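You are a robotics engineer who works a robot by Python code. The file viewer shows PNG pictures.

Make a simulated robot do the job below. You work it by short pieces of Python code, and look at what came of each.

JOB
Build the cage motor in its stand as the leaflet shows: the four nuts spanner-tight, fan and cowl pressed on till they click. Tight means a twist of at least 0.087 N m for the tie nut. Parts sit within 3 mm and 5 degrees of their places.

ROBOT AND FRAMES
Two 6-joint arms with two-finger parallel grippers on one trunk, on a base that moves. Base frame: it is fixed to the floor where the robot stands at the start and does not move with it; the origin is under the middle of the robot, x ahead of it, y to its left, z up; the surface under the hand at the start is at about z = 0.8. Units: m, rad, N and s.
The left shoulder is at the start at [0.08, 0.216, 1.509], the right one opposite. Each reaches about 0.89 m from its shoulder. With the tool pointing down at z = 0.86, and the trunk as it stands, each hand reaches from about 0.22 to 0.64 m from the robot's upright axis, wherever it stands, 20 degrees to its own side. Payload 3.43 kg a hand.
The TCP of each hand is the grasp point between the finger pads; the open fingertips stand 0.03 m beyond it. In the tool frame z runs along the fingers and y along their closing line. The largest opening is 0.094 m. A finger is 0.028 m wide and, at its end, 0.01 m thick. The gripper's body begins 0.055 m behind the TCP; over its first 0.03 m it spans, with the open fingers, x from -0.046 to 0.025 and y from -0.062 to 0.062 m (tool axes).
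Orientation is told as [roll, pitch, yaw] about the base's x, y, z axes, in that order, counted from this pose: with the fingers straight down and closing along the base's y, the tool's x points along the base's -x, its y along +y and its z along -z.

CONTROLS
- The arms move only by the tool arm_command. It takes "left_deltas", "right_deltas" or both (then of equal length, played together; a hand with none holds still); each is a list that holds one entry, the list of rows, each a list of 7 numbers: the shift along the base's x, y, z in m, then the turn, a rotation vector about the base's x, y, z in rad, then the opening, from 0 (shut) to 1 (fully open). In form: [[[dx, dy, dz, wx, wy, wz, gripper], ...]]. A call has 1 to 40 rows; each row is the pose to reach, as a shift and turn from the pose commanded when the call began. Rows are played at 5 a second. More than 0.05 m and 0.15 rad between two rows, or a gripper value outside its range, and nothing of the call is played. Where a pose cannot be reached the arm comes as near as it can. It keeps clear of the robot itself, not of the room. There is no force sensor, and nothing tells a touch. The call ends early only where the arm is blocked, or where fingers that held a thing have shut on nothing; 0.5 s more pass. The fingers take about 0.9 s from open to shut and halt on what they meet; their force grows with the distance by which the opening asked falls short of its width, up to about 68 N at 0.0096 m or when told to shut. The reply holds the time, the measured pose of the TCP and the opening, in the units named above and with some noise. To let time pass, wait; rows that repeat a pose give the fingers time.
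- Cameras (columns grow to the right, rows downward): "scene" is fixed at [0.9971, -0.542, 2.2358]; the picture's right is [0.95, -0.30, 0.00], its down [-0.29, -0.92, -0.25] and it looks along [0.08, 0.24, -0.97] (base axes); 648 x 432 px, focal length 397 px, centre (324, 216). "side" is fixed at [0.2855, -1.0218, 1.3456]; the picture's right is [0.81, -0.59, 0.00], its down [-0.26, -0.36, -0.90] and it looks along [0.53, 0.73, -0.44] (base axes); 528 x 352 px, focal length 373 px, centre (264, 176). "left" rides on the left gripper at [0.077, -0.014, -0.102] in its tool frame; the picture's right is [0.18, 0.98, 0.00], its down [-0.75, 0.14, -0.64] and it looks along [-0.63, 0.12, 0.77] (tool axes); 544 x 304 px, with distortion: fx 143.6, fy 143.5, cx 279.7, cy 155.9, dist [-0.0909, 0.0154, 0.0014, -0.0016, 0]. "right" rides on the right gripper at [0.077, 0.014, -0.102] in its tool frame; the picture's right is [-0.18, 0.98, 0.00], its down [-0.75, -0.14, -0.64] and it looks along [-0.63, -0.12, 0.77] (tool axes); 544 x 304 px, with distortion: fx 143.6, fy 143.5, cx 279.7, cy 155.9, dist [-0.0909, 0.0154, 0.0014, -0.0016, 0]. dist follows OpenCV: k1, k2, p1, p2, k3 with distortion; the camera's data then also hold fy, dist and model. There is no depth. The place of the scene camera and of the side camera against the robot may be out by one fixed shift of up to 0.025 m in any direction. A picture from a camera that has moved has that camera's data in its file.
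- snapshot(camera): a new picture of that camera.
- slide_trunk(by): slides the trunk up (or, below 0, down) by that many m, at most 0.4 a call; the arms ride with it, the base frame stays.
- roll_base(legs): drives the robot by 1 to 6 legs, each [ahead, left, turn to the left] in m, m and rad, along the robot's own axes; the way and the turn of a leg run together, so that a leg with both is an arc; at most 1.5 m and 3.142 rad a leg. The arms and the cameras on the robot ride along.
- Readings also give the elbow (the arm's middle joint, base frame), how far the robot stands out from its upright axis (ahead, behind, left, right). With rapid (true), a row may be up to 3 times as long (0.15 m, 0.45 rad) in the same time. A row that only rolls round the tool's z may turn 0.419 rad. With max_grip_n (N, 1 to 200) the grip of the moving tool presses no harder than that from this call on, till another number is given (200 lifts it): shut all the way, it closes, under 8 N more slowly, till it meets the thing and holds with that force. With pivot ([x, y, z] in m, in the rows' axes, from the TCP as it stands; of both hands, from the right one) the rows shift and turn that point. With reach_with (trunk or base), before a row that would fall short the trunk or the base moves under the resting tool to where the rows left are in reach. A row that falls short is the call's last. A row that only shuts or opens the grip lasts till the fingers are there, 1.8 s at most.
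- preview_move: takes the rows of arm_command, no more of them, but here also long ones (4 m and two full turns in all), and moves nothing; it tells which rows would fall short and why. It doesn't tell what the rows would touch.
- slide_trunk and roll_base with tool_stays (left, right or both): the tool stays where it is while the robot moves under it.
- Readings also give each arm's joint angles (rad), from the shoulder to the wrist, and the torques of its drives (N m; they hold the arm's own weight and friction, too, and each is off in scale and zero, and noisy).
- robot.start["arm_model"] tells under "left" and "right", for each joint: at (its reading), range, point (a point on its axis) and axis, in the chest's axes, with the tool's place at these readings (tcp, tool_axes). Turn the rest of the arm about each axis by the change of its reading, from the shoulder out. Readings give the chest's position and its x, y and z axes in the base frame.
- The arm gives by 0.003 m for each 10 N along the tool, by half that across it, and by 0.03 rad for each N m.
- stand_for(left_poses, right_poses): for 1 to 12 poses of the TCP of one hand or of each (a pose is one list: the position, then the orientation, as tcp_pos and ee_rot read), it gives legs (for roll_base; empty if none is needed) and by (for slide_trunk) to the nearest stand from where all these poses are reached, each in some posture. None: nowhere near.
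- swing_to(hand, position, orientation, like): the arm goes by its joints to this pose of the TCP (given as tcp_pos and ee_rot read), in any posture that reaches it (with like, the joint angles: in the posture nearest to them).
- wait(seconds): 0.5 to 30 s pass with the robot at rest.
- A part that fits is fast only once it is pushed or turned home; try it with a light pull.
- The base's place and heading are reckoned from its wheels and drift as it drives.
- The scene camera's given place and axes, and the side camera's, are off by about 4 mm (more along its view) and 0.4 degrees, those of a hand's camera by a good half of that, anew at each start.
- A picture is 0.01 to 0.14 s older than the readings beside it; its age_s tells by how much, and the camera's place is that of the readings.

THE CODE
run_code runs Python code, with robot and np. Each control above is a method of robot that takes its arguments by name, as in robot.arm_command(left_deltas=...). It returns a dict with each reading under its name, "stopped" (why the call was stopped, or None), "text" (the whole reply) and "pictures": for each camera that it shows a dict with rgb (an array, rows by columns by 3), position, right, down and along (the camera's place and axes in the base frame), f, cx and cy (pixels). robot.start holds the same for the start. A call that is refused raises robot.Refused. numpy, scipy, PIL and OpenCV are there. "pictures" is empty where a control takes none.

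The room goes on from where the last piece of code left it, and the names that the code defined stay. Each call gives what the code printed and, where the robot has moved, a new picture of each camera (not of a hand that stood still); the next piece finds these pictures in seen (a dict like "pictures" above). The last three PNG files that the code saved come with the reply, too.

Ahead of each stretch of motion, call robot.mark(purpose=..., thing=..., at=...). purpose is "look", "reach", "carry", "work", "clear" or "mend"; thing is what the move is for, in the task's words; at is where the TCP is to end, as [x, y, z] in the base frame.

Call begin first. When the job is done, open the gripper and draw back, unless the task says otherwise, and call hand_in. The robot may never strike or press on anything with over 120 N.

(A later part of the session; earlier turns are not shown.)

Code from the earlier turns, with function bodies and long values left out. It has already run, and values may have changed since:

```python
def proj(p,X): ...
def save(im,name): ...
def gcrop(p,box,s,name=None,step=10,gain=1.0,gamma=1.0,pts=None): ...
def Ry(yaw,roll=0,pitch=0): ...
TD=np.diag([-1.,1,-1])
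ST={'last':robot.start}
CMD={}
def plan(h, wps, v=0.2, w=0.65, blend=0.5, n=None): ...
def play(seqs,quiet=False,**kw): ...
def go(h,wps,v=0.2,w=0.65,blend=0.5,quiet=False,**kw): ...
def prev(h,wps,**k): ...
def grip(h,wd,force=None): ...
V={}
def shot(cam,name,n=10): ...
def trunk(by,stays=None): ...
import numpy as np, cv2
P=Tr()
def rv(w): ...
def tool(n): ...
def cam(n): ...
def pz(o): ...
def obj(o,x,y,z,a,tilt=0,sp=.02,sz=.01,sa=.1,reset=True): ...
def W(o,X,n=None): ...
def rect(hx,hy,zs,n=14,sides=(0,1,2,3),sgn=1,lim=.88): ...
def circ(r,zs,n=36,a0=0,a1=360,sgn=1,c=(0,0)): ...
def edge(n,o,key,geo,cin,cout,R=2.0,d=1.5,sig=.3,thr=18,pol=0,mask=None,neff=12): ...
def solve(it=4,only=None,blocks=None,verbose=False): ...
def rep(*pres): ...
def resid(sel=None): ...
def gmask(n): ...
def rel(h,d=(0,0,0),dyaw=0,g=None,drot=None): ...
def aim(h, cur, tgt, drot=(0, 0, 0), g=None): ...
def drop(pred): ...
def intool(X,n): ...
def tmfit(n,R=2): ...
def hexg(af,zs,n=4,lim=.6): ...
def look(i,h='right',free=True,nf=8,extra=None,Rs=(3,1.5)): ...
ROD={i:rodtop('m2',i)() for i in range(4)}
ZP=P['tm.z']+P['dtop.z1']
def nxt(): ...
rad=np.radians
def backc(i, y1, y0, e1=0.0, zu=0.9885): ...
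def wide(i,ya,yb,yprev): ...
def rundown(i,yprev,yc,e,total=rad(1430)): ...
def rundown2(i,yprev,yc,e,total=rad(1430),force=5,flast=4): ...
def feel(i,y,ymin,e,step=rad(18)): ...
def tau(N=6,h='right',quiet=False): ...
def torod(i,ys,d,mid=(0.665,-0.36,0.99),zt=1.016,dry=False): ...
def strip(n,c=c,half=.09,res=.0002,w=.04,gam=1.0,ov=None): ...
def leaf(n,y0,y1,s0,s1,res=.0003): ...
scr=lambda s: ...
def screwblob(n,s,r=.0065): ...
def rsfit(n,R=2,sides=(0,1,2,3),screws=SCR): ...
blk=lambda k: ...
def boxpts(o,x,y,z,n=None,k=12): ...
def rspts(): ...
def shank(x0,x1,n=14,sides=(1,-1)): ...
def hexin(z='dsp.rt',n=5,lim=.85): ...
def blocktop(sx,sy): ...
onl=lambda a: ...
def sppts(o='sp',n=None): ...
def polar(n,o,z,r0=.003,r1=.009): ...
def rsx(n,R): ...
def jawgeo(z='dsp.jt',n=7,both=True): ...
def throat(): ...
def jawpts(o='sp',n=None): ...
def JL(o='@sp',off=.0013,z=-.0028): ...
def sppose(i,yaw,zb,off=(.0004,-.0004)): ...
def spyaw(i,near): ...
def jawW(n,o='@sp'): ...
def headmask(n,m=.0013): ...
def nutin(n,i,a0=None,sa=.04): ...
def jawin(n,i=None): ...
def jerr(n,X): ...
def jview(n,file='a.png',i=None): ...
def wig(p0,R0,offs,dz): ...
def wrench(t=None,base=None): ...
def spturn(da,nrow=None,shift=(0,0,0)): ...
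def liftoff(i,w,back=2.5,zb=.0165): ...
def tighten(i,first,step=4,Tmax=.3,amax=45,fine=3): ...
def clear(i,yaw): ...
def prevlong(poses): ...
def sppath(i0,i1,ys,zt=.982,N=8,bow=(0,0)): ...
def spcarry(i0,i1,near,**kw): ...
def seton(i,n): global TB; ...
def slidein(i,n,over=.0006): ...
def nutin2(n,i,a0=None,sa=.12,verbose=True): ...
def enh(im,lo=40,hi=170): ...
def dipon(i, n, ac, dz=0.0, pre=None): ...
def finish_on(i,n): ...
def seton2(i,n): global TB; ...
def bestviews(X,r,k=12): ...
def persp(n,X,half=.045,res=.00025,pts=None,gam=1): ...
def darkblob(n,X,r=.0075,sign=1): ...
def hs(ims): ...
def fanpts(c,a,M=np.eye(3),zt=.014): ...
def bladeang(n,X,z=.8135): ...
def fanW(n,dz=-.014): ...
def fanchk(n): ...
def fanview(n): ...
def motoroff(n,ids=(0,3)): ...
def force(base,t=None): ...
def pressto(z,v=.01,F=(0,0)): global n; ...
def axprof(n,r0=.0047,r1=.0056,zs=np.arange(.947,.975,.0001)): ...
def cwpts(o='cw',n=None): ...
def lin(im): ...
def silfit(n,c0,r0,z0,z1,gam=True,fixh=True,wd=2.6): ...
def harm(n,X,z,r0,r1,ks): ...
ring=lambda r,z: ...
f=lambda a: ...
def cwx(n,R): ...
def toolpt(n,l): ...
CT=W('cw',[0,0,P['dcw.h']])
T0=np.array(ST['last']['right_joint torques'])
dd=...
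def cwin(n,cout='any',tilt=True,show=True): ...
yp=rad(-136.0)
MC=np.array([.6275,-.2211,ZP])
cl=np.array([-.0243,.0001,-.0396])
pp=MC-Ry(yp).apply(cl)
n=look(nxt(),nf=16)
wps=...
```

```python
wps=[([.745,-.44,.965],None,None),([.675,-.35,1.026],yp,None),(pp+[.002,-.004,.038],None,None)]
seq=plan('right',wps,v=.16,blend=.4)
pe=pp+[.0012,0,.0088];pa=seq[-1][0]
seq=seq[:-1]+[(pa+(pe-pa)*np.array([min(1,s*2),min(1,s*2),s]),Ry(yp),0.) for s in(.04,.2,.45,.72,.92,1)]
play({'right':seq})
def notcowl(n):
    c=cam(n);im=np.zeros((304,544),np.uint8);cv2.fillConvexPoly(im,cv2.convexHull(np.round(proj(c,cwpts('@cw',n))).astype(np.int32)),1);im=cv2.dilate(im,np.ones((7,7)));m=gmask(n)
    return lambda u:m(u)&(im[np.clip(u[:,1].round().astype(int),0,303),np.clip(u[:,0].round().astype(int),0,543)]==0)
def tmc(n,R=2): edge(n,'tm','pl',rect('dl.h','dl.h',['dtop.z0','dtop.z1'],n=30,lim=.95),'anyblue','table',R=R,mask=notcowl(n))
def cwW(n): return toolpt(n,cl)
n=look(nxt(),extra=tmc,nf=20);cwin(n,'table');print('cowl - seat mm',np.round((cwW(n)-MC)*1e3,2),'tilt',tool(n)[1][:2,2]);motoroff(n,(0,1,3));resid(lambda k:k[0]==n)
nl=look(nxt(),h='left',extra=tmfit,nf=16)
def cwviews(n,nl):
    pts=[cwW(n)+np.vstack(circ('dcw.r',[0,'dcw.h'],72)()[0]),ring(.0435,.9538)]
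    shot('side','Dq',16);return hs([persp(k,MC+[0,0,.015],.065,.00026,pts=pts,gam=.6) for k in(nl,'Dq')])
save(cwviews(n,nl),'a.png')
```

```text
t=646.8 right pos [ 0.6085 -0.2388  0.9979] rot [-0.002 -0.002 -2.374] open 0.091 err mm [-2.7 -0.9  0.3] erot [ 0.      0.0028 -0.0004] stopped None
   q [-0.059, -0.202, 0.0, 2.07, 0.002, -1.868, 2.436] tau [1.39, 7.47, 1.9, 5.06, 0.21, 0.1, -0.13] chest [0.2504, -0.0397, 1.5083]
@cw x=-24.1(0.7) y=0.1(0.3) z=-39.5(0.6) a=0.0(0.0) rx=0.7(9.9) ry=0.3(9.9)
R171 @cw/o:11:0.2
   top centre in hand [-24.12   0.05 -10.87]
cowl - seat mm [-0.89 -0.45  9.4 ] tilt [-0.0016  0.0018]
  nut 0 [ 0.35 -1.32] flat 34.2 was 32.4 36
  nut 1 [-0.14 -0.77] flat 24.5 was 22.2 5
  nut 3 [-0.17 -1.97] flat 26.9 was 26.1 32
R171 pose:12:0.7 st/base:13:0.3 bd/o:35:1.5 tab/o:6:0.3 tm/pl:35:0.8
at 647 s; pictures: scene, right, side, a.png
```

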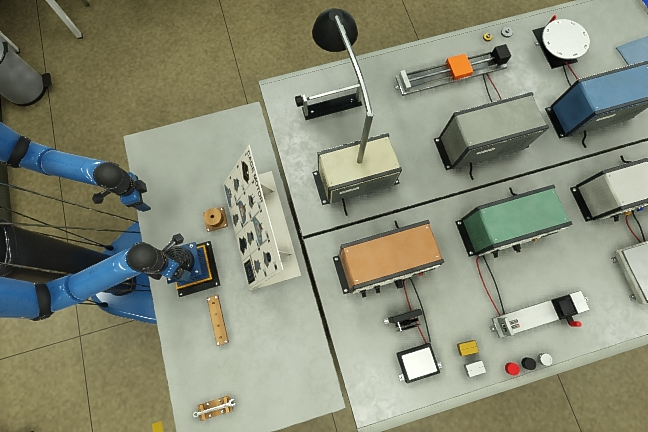

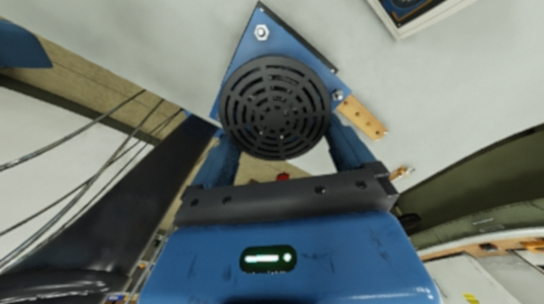

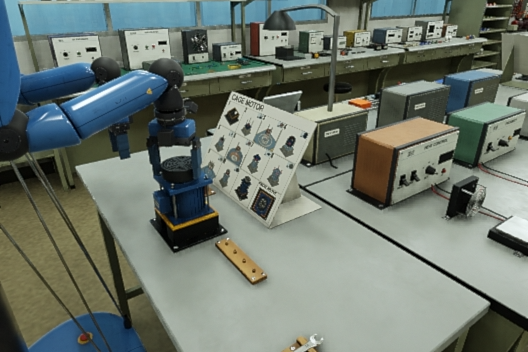

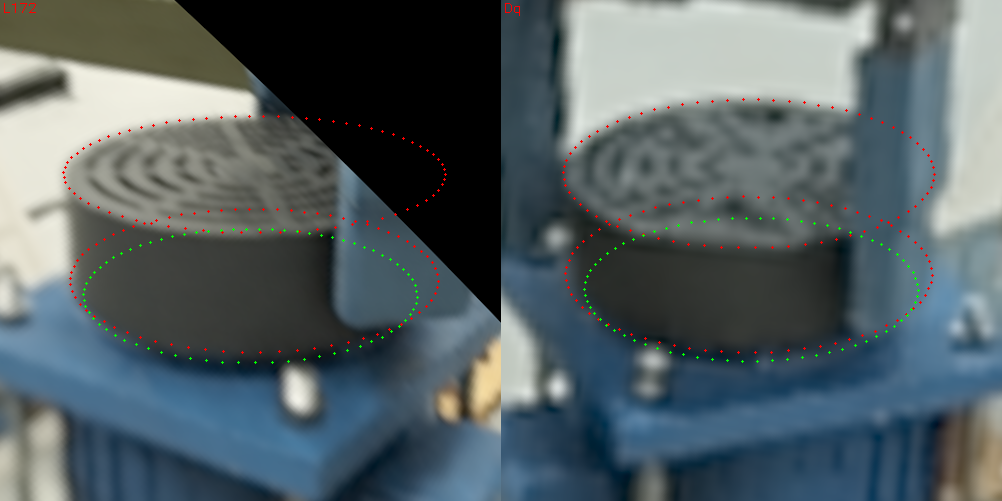

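```python
def motorfit(n,ids=(0,3),mask=None,use_plate=True):
    t,M=pz('tm');obj('mm',t[0],t[1],t[2],P['tm.a'],sp=.002,sz=.0008,sa=.004)
    loc={i:(np.r_[ROD[i][:2]+[.0002,-.0003],ZP+.0052]-t)@rv([0,0,P['tm.a']]) for i in range(4)}
    def hx(i):
        def f(cc=None):
            Xs,T,N=hexg(.010,[0],6,.75)();Rz=rv([0,0,FL2[i]-P['tm.a']]);return [Xs[0]@Rz.T+loc[i]],T@Rz.T,N@Rz.T
        return f
    for R in(2.2,1.5,1.2):
        if use_plate: edge(n,'mm','pl',rect('dl.h','dl.h',['dtop.z0','dtop.z1'],n=30,lim=.95),'anyblue','any',R=R,mask=mask,chan=[-1,0,1],thr=15,neff=20)
        for i in ids: edge(n,'mm',f'h{i}',hx(i),'white','any',pol=-1,R=R,d=1.2,mask=mask)
        solve(2,only=lambda a:a.startswith('mm.'),blocks=lambda k:k[0]==n and k[1]=='mm')
    resid(lambda k:k[1]=='mm');d=W('mm',[0,0,0])-t;print('  motor shift mm',np.round(d*1e3,2),'da',round(P['mm.a']-P['tm.a'],4))
    pts=W('mm',np.vstack(rect('dl.h','dl.h',['dtop.z1'],n=40,lim=1)()[0]+[hx(i)()[0][0] for i in range(4)]));drop(lambda k:k[1]=='mm');return d,pts
FL2={0:rad(34),1:rad(22.5),2:rad(30),3:rad(27.5)}
for k in('R159','R164','R165'): print(k);motorfit(k,mask=gmask(k))
print(n);motorfit(n,mask=notcowl(n),use_plate=False);d,pts=motorfit(n,mask=notcowl(n))
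gcrop(cam(n),(200,0,360,135),7,'a.png',pts=[W('tm',rect('dl.h','dl.h',['dtop.z1'],n=40,lim=1)()[0][0]),pts,W('@cw',circ('dcw.r',['dcw.h'],90)()[0][0],n)],gamma=.7)
```

```text
R159
R159 mm/pl:75:1.2 mm/h0:34:1.8 mm/h3:36:0.7
  motor shift mm [ 0.06  0.13 -0.23] da -0.0027
R164
R164 mm/pl:73:1.6 mm/h0:36:1.9 mm/h3:36:0.8
  motor shift mm [-0.11  0.1  -0.2 ] da -0.0015
R165
R165 mm/pl:78:1.5 mm/h0:36:1.1 mm/h3:36:0.7
  motor shift mm [ 0.    0.17 -0.17] da -0.0014
R171
R171 mm/h0:36:0.6 mm/h3:23:0.5
  motor shift mm [-0.05 -0.97  1.02] da -0.0045
R171 mm/pl:59:0.9 mm/h0:36:0.6 mm/h3:24:0.8
  motor shift mm [ 0.06 -0.95  0.91] da -0.0048
at 647 s; pictures: a.png
```

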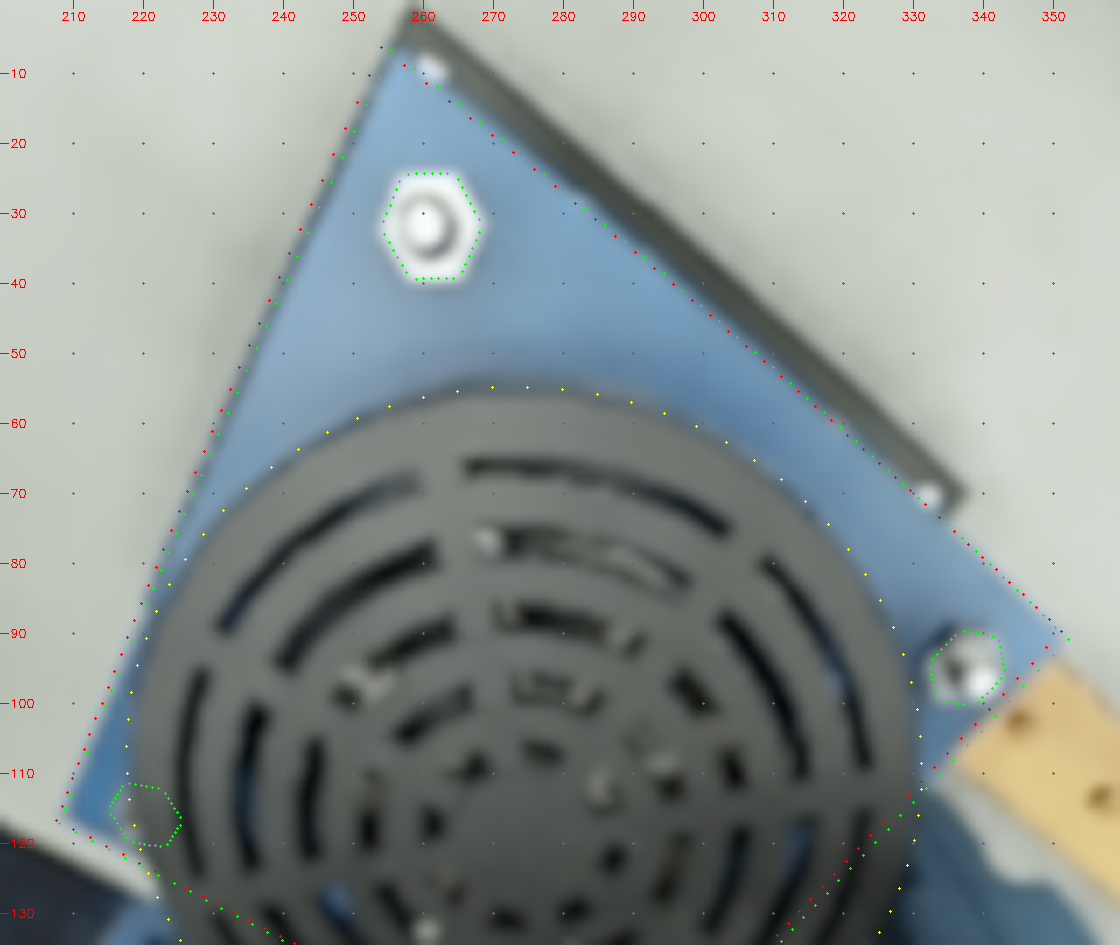

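```python
def tmc(n,R=2): edge(n,'tm','pl',rect('dl.h','dl.h',['dtop.z0','dtop.z1'],n=30,lim=.95),'anyblue','any',R=R,mask=notcowl(n),chan=[-1,0,1],thr=15,neff=20)
import io,contextlib
def cwerr(n):
    with contextlib.redirect_stdout(io.StringIO()): d,_=motorfit(n,mask=notcowl(n))
    return cwW(n)-(MC+[.0002,0,0]+d)
def cwslip(n):
    for R in(2,1.3):
        edge(n,'@cw','o',circ('dcw.r',['dcw.h'],90),'any','anyblue',R=R,mask=gmask(n),thr=12,neff=30,chan=[1,0,-1])
        edge(n,'@cw','o2',circ('dcw.r',['dcw.h'],90),'dark','table',R=R,pol=1,mask=gmask(n),thr=25,neff=15)
        solve(2,only=lambda a:a.startswith('@cw.') and a!='@cw.a',blocks=lambda k:k[0]==n and k[1]=='@cw')
    drop(lambda k:k[1]=='@cw');t,M=pz('@cw');return np.r_[(t+M[:,2]*P['dcw.h'])*1e3,P['@cw.rx']*1e3,P['@cw.ry']*1e3]
e=cwerr(n);print(e*1e3,cwslip(n))
go('right',[rel('right',np.array([0,0,.0058])-e)],v=.01,blend=.2,quiet=True)
n=look(nxt(),extra=tmc,nf=16);e=cwerr(n);print(e*1e3,cwslip(n));TF=np.array(ST['last']['right_joint torques']);print(TF)
zoff=e[2]-CMD['right'][0][2]
def cpress(z,v=.008,dxy=(0,0),pre=None):
    global n,e
    p=CMD['right'][0];w_=[([p[0]+dxy[0],p[1]+dxy[1],z-zoff],None,None)]
    if pre is not None: w_=[([p[0]+dxy[0],p[1]+dxy[1],pre-zoff],None,None)]+w_
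    r=go('right',w_,v=v,blend=.2,quiet=True)
    n=look(nxt(),extra=tmc,nf=16,free=False);F=force(TF);e=cwerr(n)
    print(f"t={r['t']} {n} aim {z*1e3:.1f} err {np.round(e*1e3,2)} F {np.round(F,1)} open {r['right_opening']} in hand {np.round(cwslip(n),1)} tau {r['right_joint torques']} {r['stopped']}");return F
if np.linalg.norm(e[:2])<.0009:
    robot.mark(purpose='work',thing='cowl',at=list(pp))
    F=cpress(.0018,dxy=-e[:2]*.8,pre=.0052)
nl=look(nxt(),h='left',extra=tmfit,nf=16);save(cwviews(n,nl),'a.png')
```

```text
[-1.1458  0.5068  8.4905] [-23.9686   0.0871 -11.7325  -4.3507 -17.3629]
[0.1069 0.0828 6.0534] [-23.9546   0.0809 -11.61    -3.668  -14.1607]
[ 1.28  7.41  1.95  4.84  0.17  0.07 -0.1 ]
t=648.6 R174 aim 1.8 err [0.24 0.13 1.97] F [ 0.3  0.3 -1.4] open 0.091 in hand [-24.    0.1 -11.4  -6.9 -12. ] tau [0.42, 6.95, 2.06, 5.33, 0.04, 0.02, -0.05] None
at 649 s; pictures: scene, right, side, a.png
```

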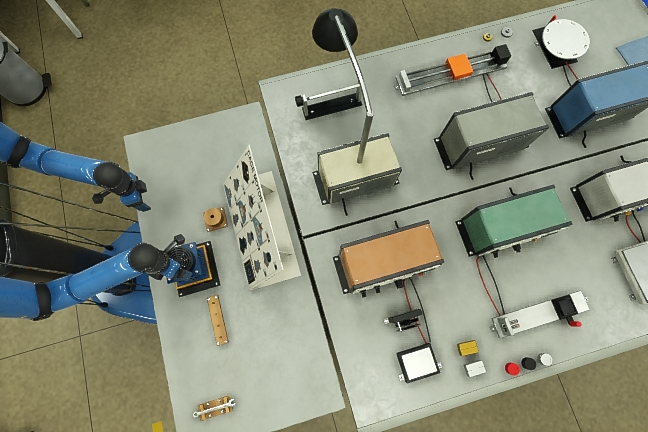

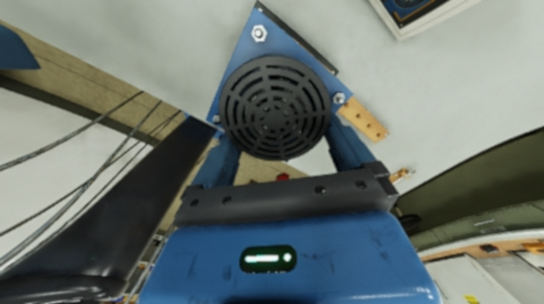

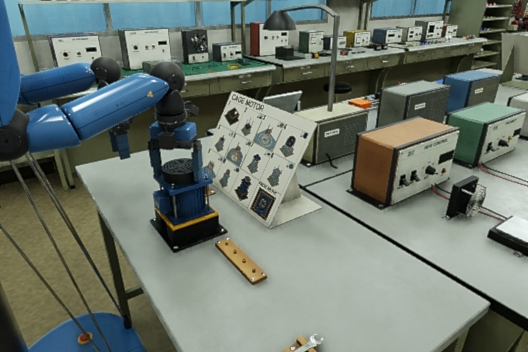

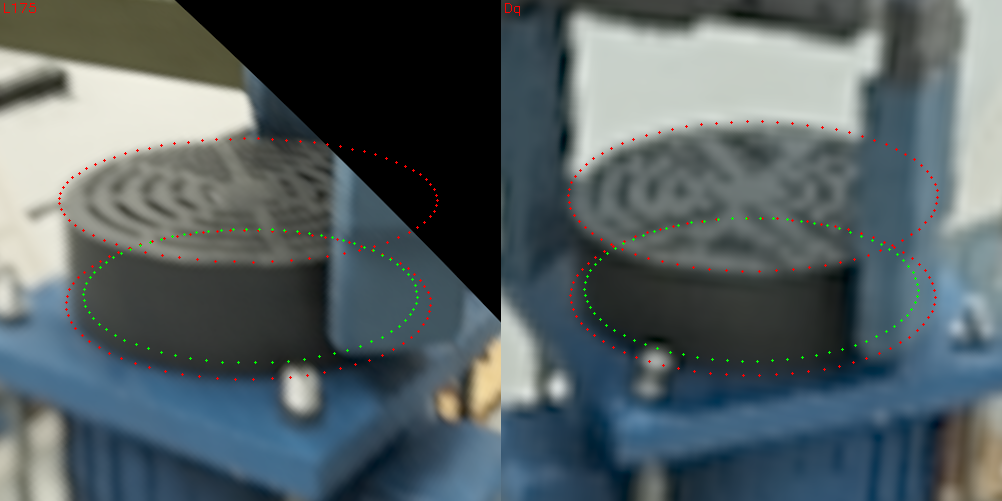

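```python
TF=(TF+np.array(ST['last']['right_joint torques']))/2
for z in(-.0008,-.005,-.010):
    F=cpress(z,v=.01,dxy=F[:2]/7000)
    if F[2]>28 or abs(P['@cw.ry'])>.06: break
nl=look(nxt(),h='left',extra=tmfit,nf=16);save(cwviews(n,nl),'a.png')
```

```text
t=649.5 R176 aim -0.8 err [0.13 0.03 1.69] F [-0.   1.6  2.3] open 0.091 in hand [-24.    0.1 -11.4  -6.3 -11.8] tau [1.57, 5.57, 1.86, 4.51, -0.23, 0.06, -0.1] None
t=650.6 R177 aim -5.0 err [-0.22  0.44  0.79] F [-0.8  1.9 12.7] open 0.091 in hand [-24.1   0.1 -11.4  -3.1 -13.3] tau [0.5, 3.19, 2.01, 1.32, -0.41, 0.21, -0.05] None
t=651.6 R178 aim -10.0 err [-0.14  0.32  0.47] F [-1.1 -2.9 20.3] open 0.0911 in hand [-24.2   0.1 -11.1  -5.4 -14.1] tau [0.38, 1.34, 1.84, -1.03, 0.77, 0.32, -0.12] None
at 652 s; pictures: scene, side, a.png
```

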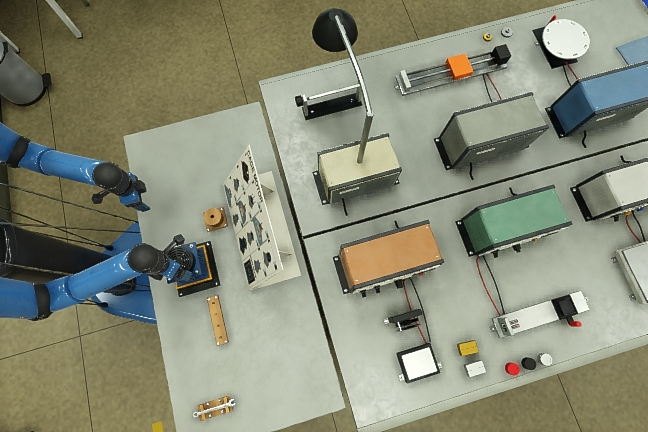

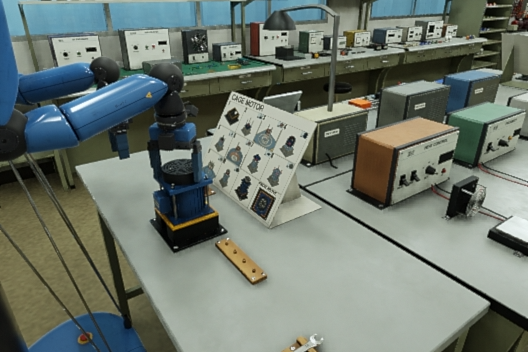

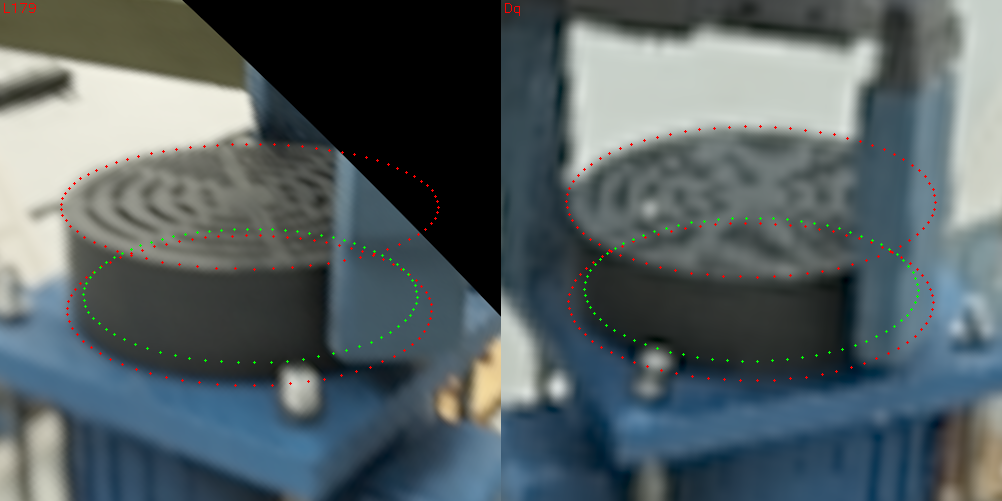

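```python
p=CMD['right'][0].copy();R=CMD['right'][1];dxy=np.array([0,-.0003]);NL0=nl
play({'right':[(np.r_[p[:2]+dxy*min(1,(k+1)/3),z-zoff],R,0.) for k,z in enumerate((-.008,-.005,-.002,0,.0012,.002,.0026))]},quiet=True)
n=look(nxt(),extra=tmc,nf=16,free=False);F=force(TF);e=cwerr(n);print(n,np.round(e*1e3,2),F,np.round(cwslip(n),1),ST['last']['right_joint torques'])
F=force(TF,tau(2));print(F)
nl=look(nxt(),h='left',extra=tmfit,nf=16);save(cwviews(n,nl),'a.png')
```

```text
R180 [-0.3   0.14  0.37] [ 0.7219  0.6077 -7.7472] [-24.2   0.1 -11.1  -5.6 -10.6] [0.94, 10.06, 1.94, 7.22, -0.03, -0.16, -0.07]
tau [ 1.315 10.7    1.99   7.33  -0.25   0.21  -0.055] sd [0.115 0.05  0.07  0.18  0.02  0.03  0.005] open 0.0911 t 654.1
[-0.9054  1.5151 -7.1473]
at 654 s; pictures: scene, side, a.png
```

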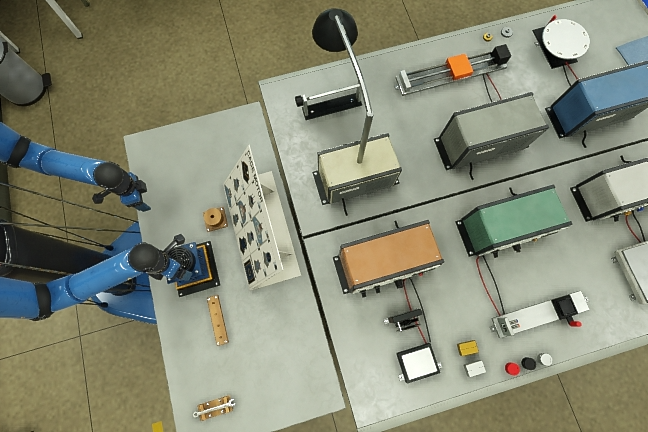

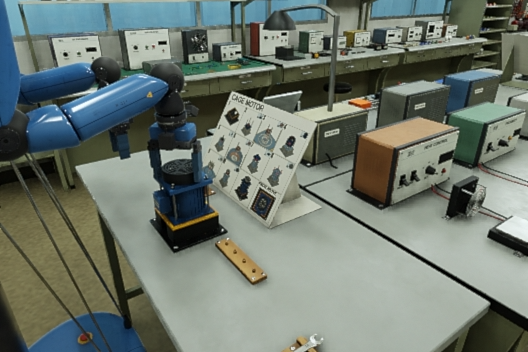

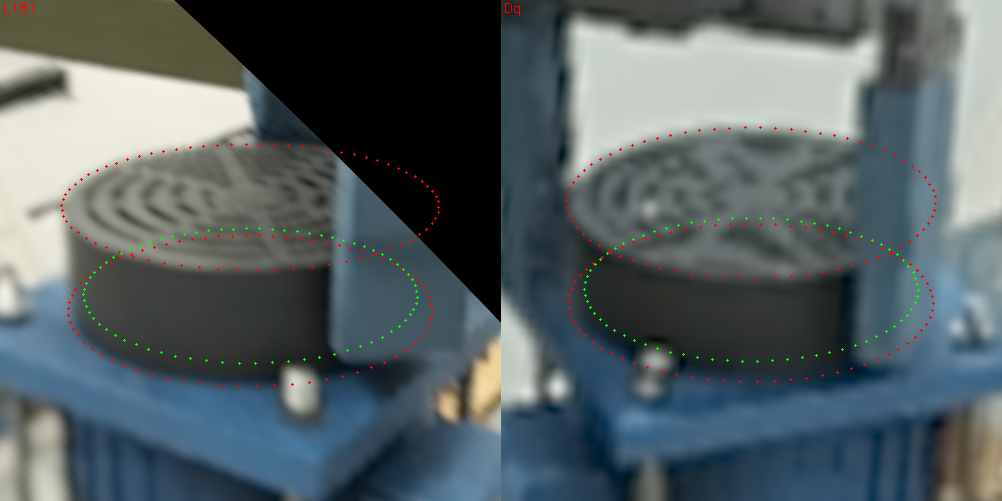

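```python
p=CMD['right'][0].copy();R=CMD['right'][1];pn=np.r_[p[:2],-.0003-zoff];fw=np.array([np.cos(yp),np.sin(yp),0]);end=np.array([.53,-.42,1.03])
robot.mark(purpose='clear',thing='cowl',at=list(end))
play({'right':[((p+pn)/2,R,0.),(pn,R,0.),(pn,R,1.)]})
assert ST['last']['right_opening']>.0928
wps=[(pn+fw*.006+[0,0,.002],None,None),(pn+fw*.012+[0,0,.032],None,None),(pn+fw*.035+[0,-.01,.042],None,None),(end,None,None)]
seq=plan('right',wps[:2],v=.035,blend=.3)
prev('right',wps)
go('right',wps,v=.08,blend=.25)
n=look(nxt(),extra=tmfit,nf=24);nl=look(nxt(),h='left',extra=tmfit,nf=24);shot('side','D15',24);shot('scene','S15',24)
pts=[MC+np.vstack(circ('dcw.r',[0,'dcw.h'],72)()[0])]
save(hs([persp(k,MC+[0,0,-.01],.09,.00045,pts=pts,gam=.7) for k in(nl,'D15','S15')]),'a.png')
d0=np.abs(V['S15']['rgb'].astype(float)-V['S0']['rgb']).max(2);d1=np.abs(V['D15']['rgb'].astype(float)-V['D0']['rgb']).max(2)
save(hs([np.repeat(np.clip(d0[80:]*3,0,255).astype(np.uint8)[...,None],3,2),np.repeat(np.clip(d1*3,0,255).astype(np.uint8)[...,None],3,2)]),'b.png')
print(harm('R180',MC,ZP+.029,.014,.04,(8,)))
```

```text
t=655.2 right pos [ 0.6104 -0.2375  0.9885] rot [ 0.    -0.001 -2.372] open 0.0939 err mm [-1.7  0.8 -0.1] erot [-0.0007  0.0007  0.0016] stopped None
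   q [-0.061, -0.204, 0.0, 2.042, -0.003, -1.838, 2.436] tau [0.82, 6.18, 1.95, 4.86, 0.17, 0.01, -0.07] chest [0.2523, -0.0396, 1.5083]
every row is in reach
t=658.8 right pos [ 0.5267 -0.4202  1.0302] rot [ 0.     0.    -2.372] open 0.0939 err mm [-3.3 -0.2  0.2] erot [0.     0.     0.0016] stopped None
   q [0.702, -0.244, 0.0, 2.211, 0.0, -1.965, 1.674] tau [0.48, 5.43, 1.75, 4.94, 0.07, 0.06, -0.09] chest [0.2513, -0.0389, 1.5081]
[(8, 2.79, -0.4)]
at 659 s; pictures: scene, right, side, a.png, b.png
```

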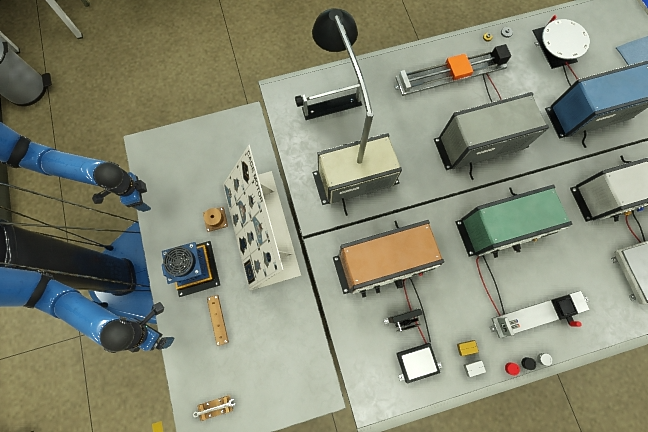

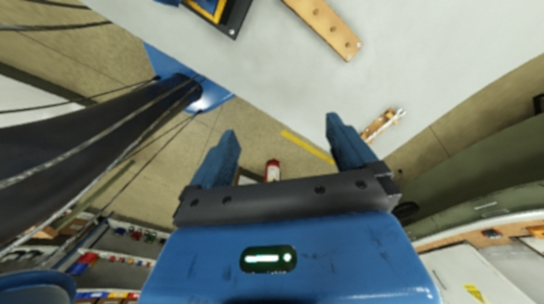

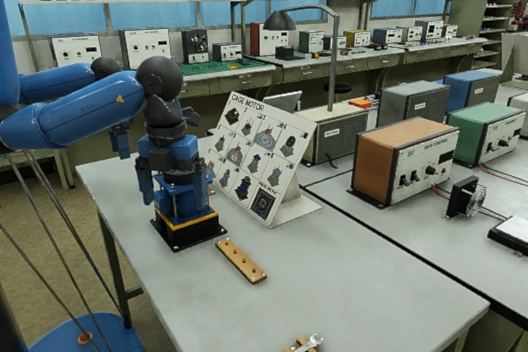

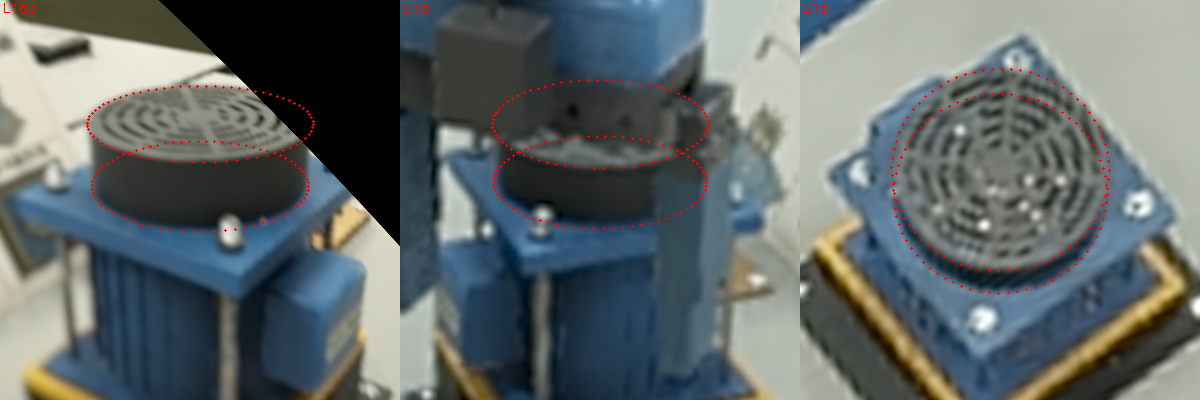

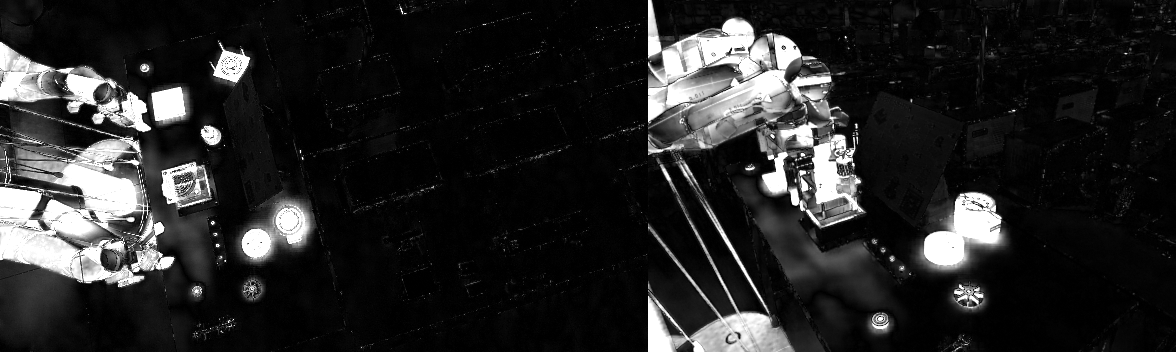

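Request:
hand_in()

```text
Handed in.
```

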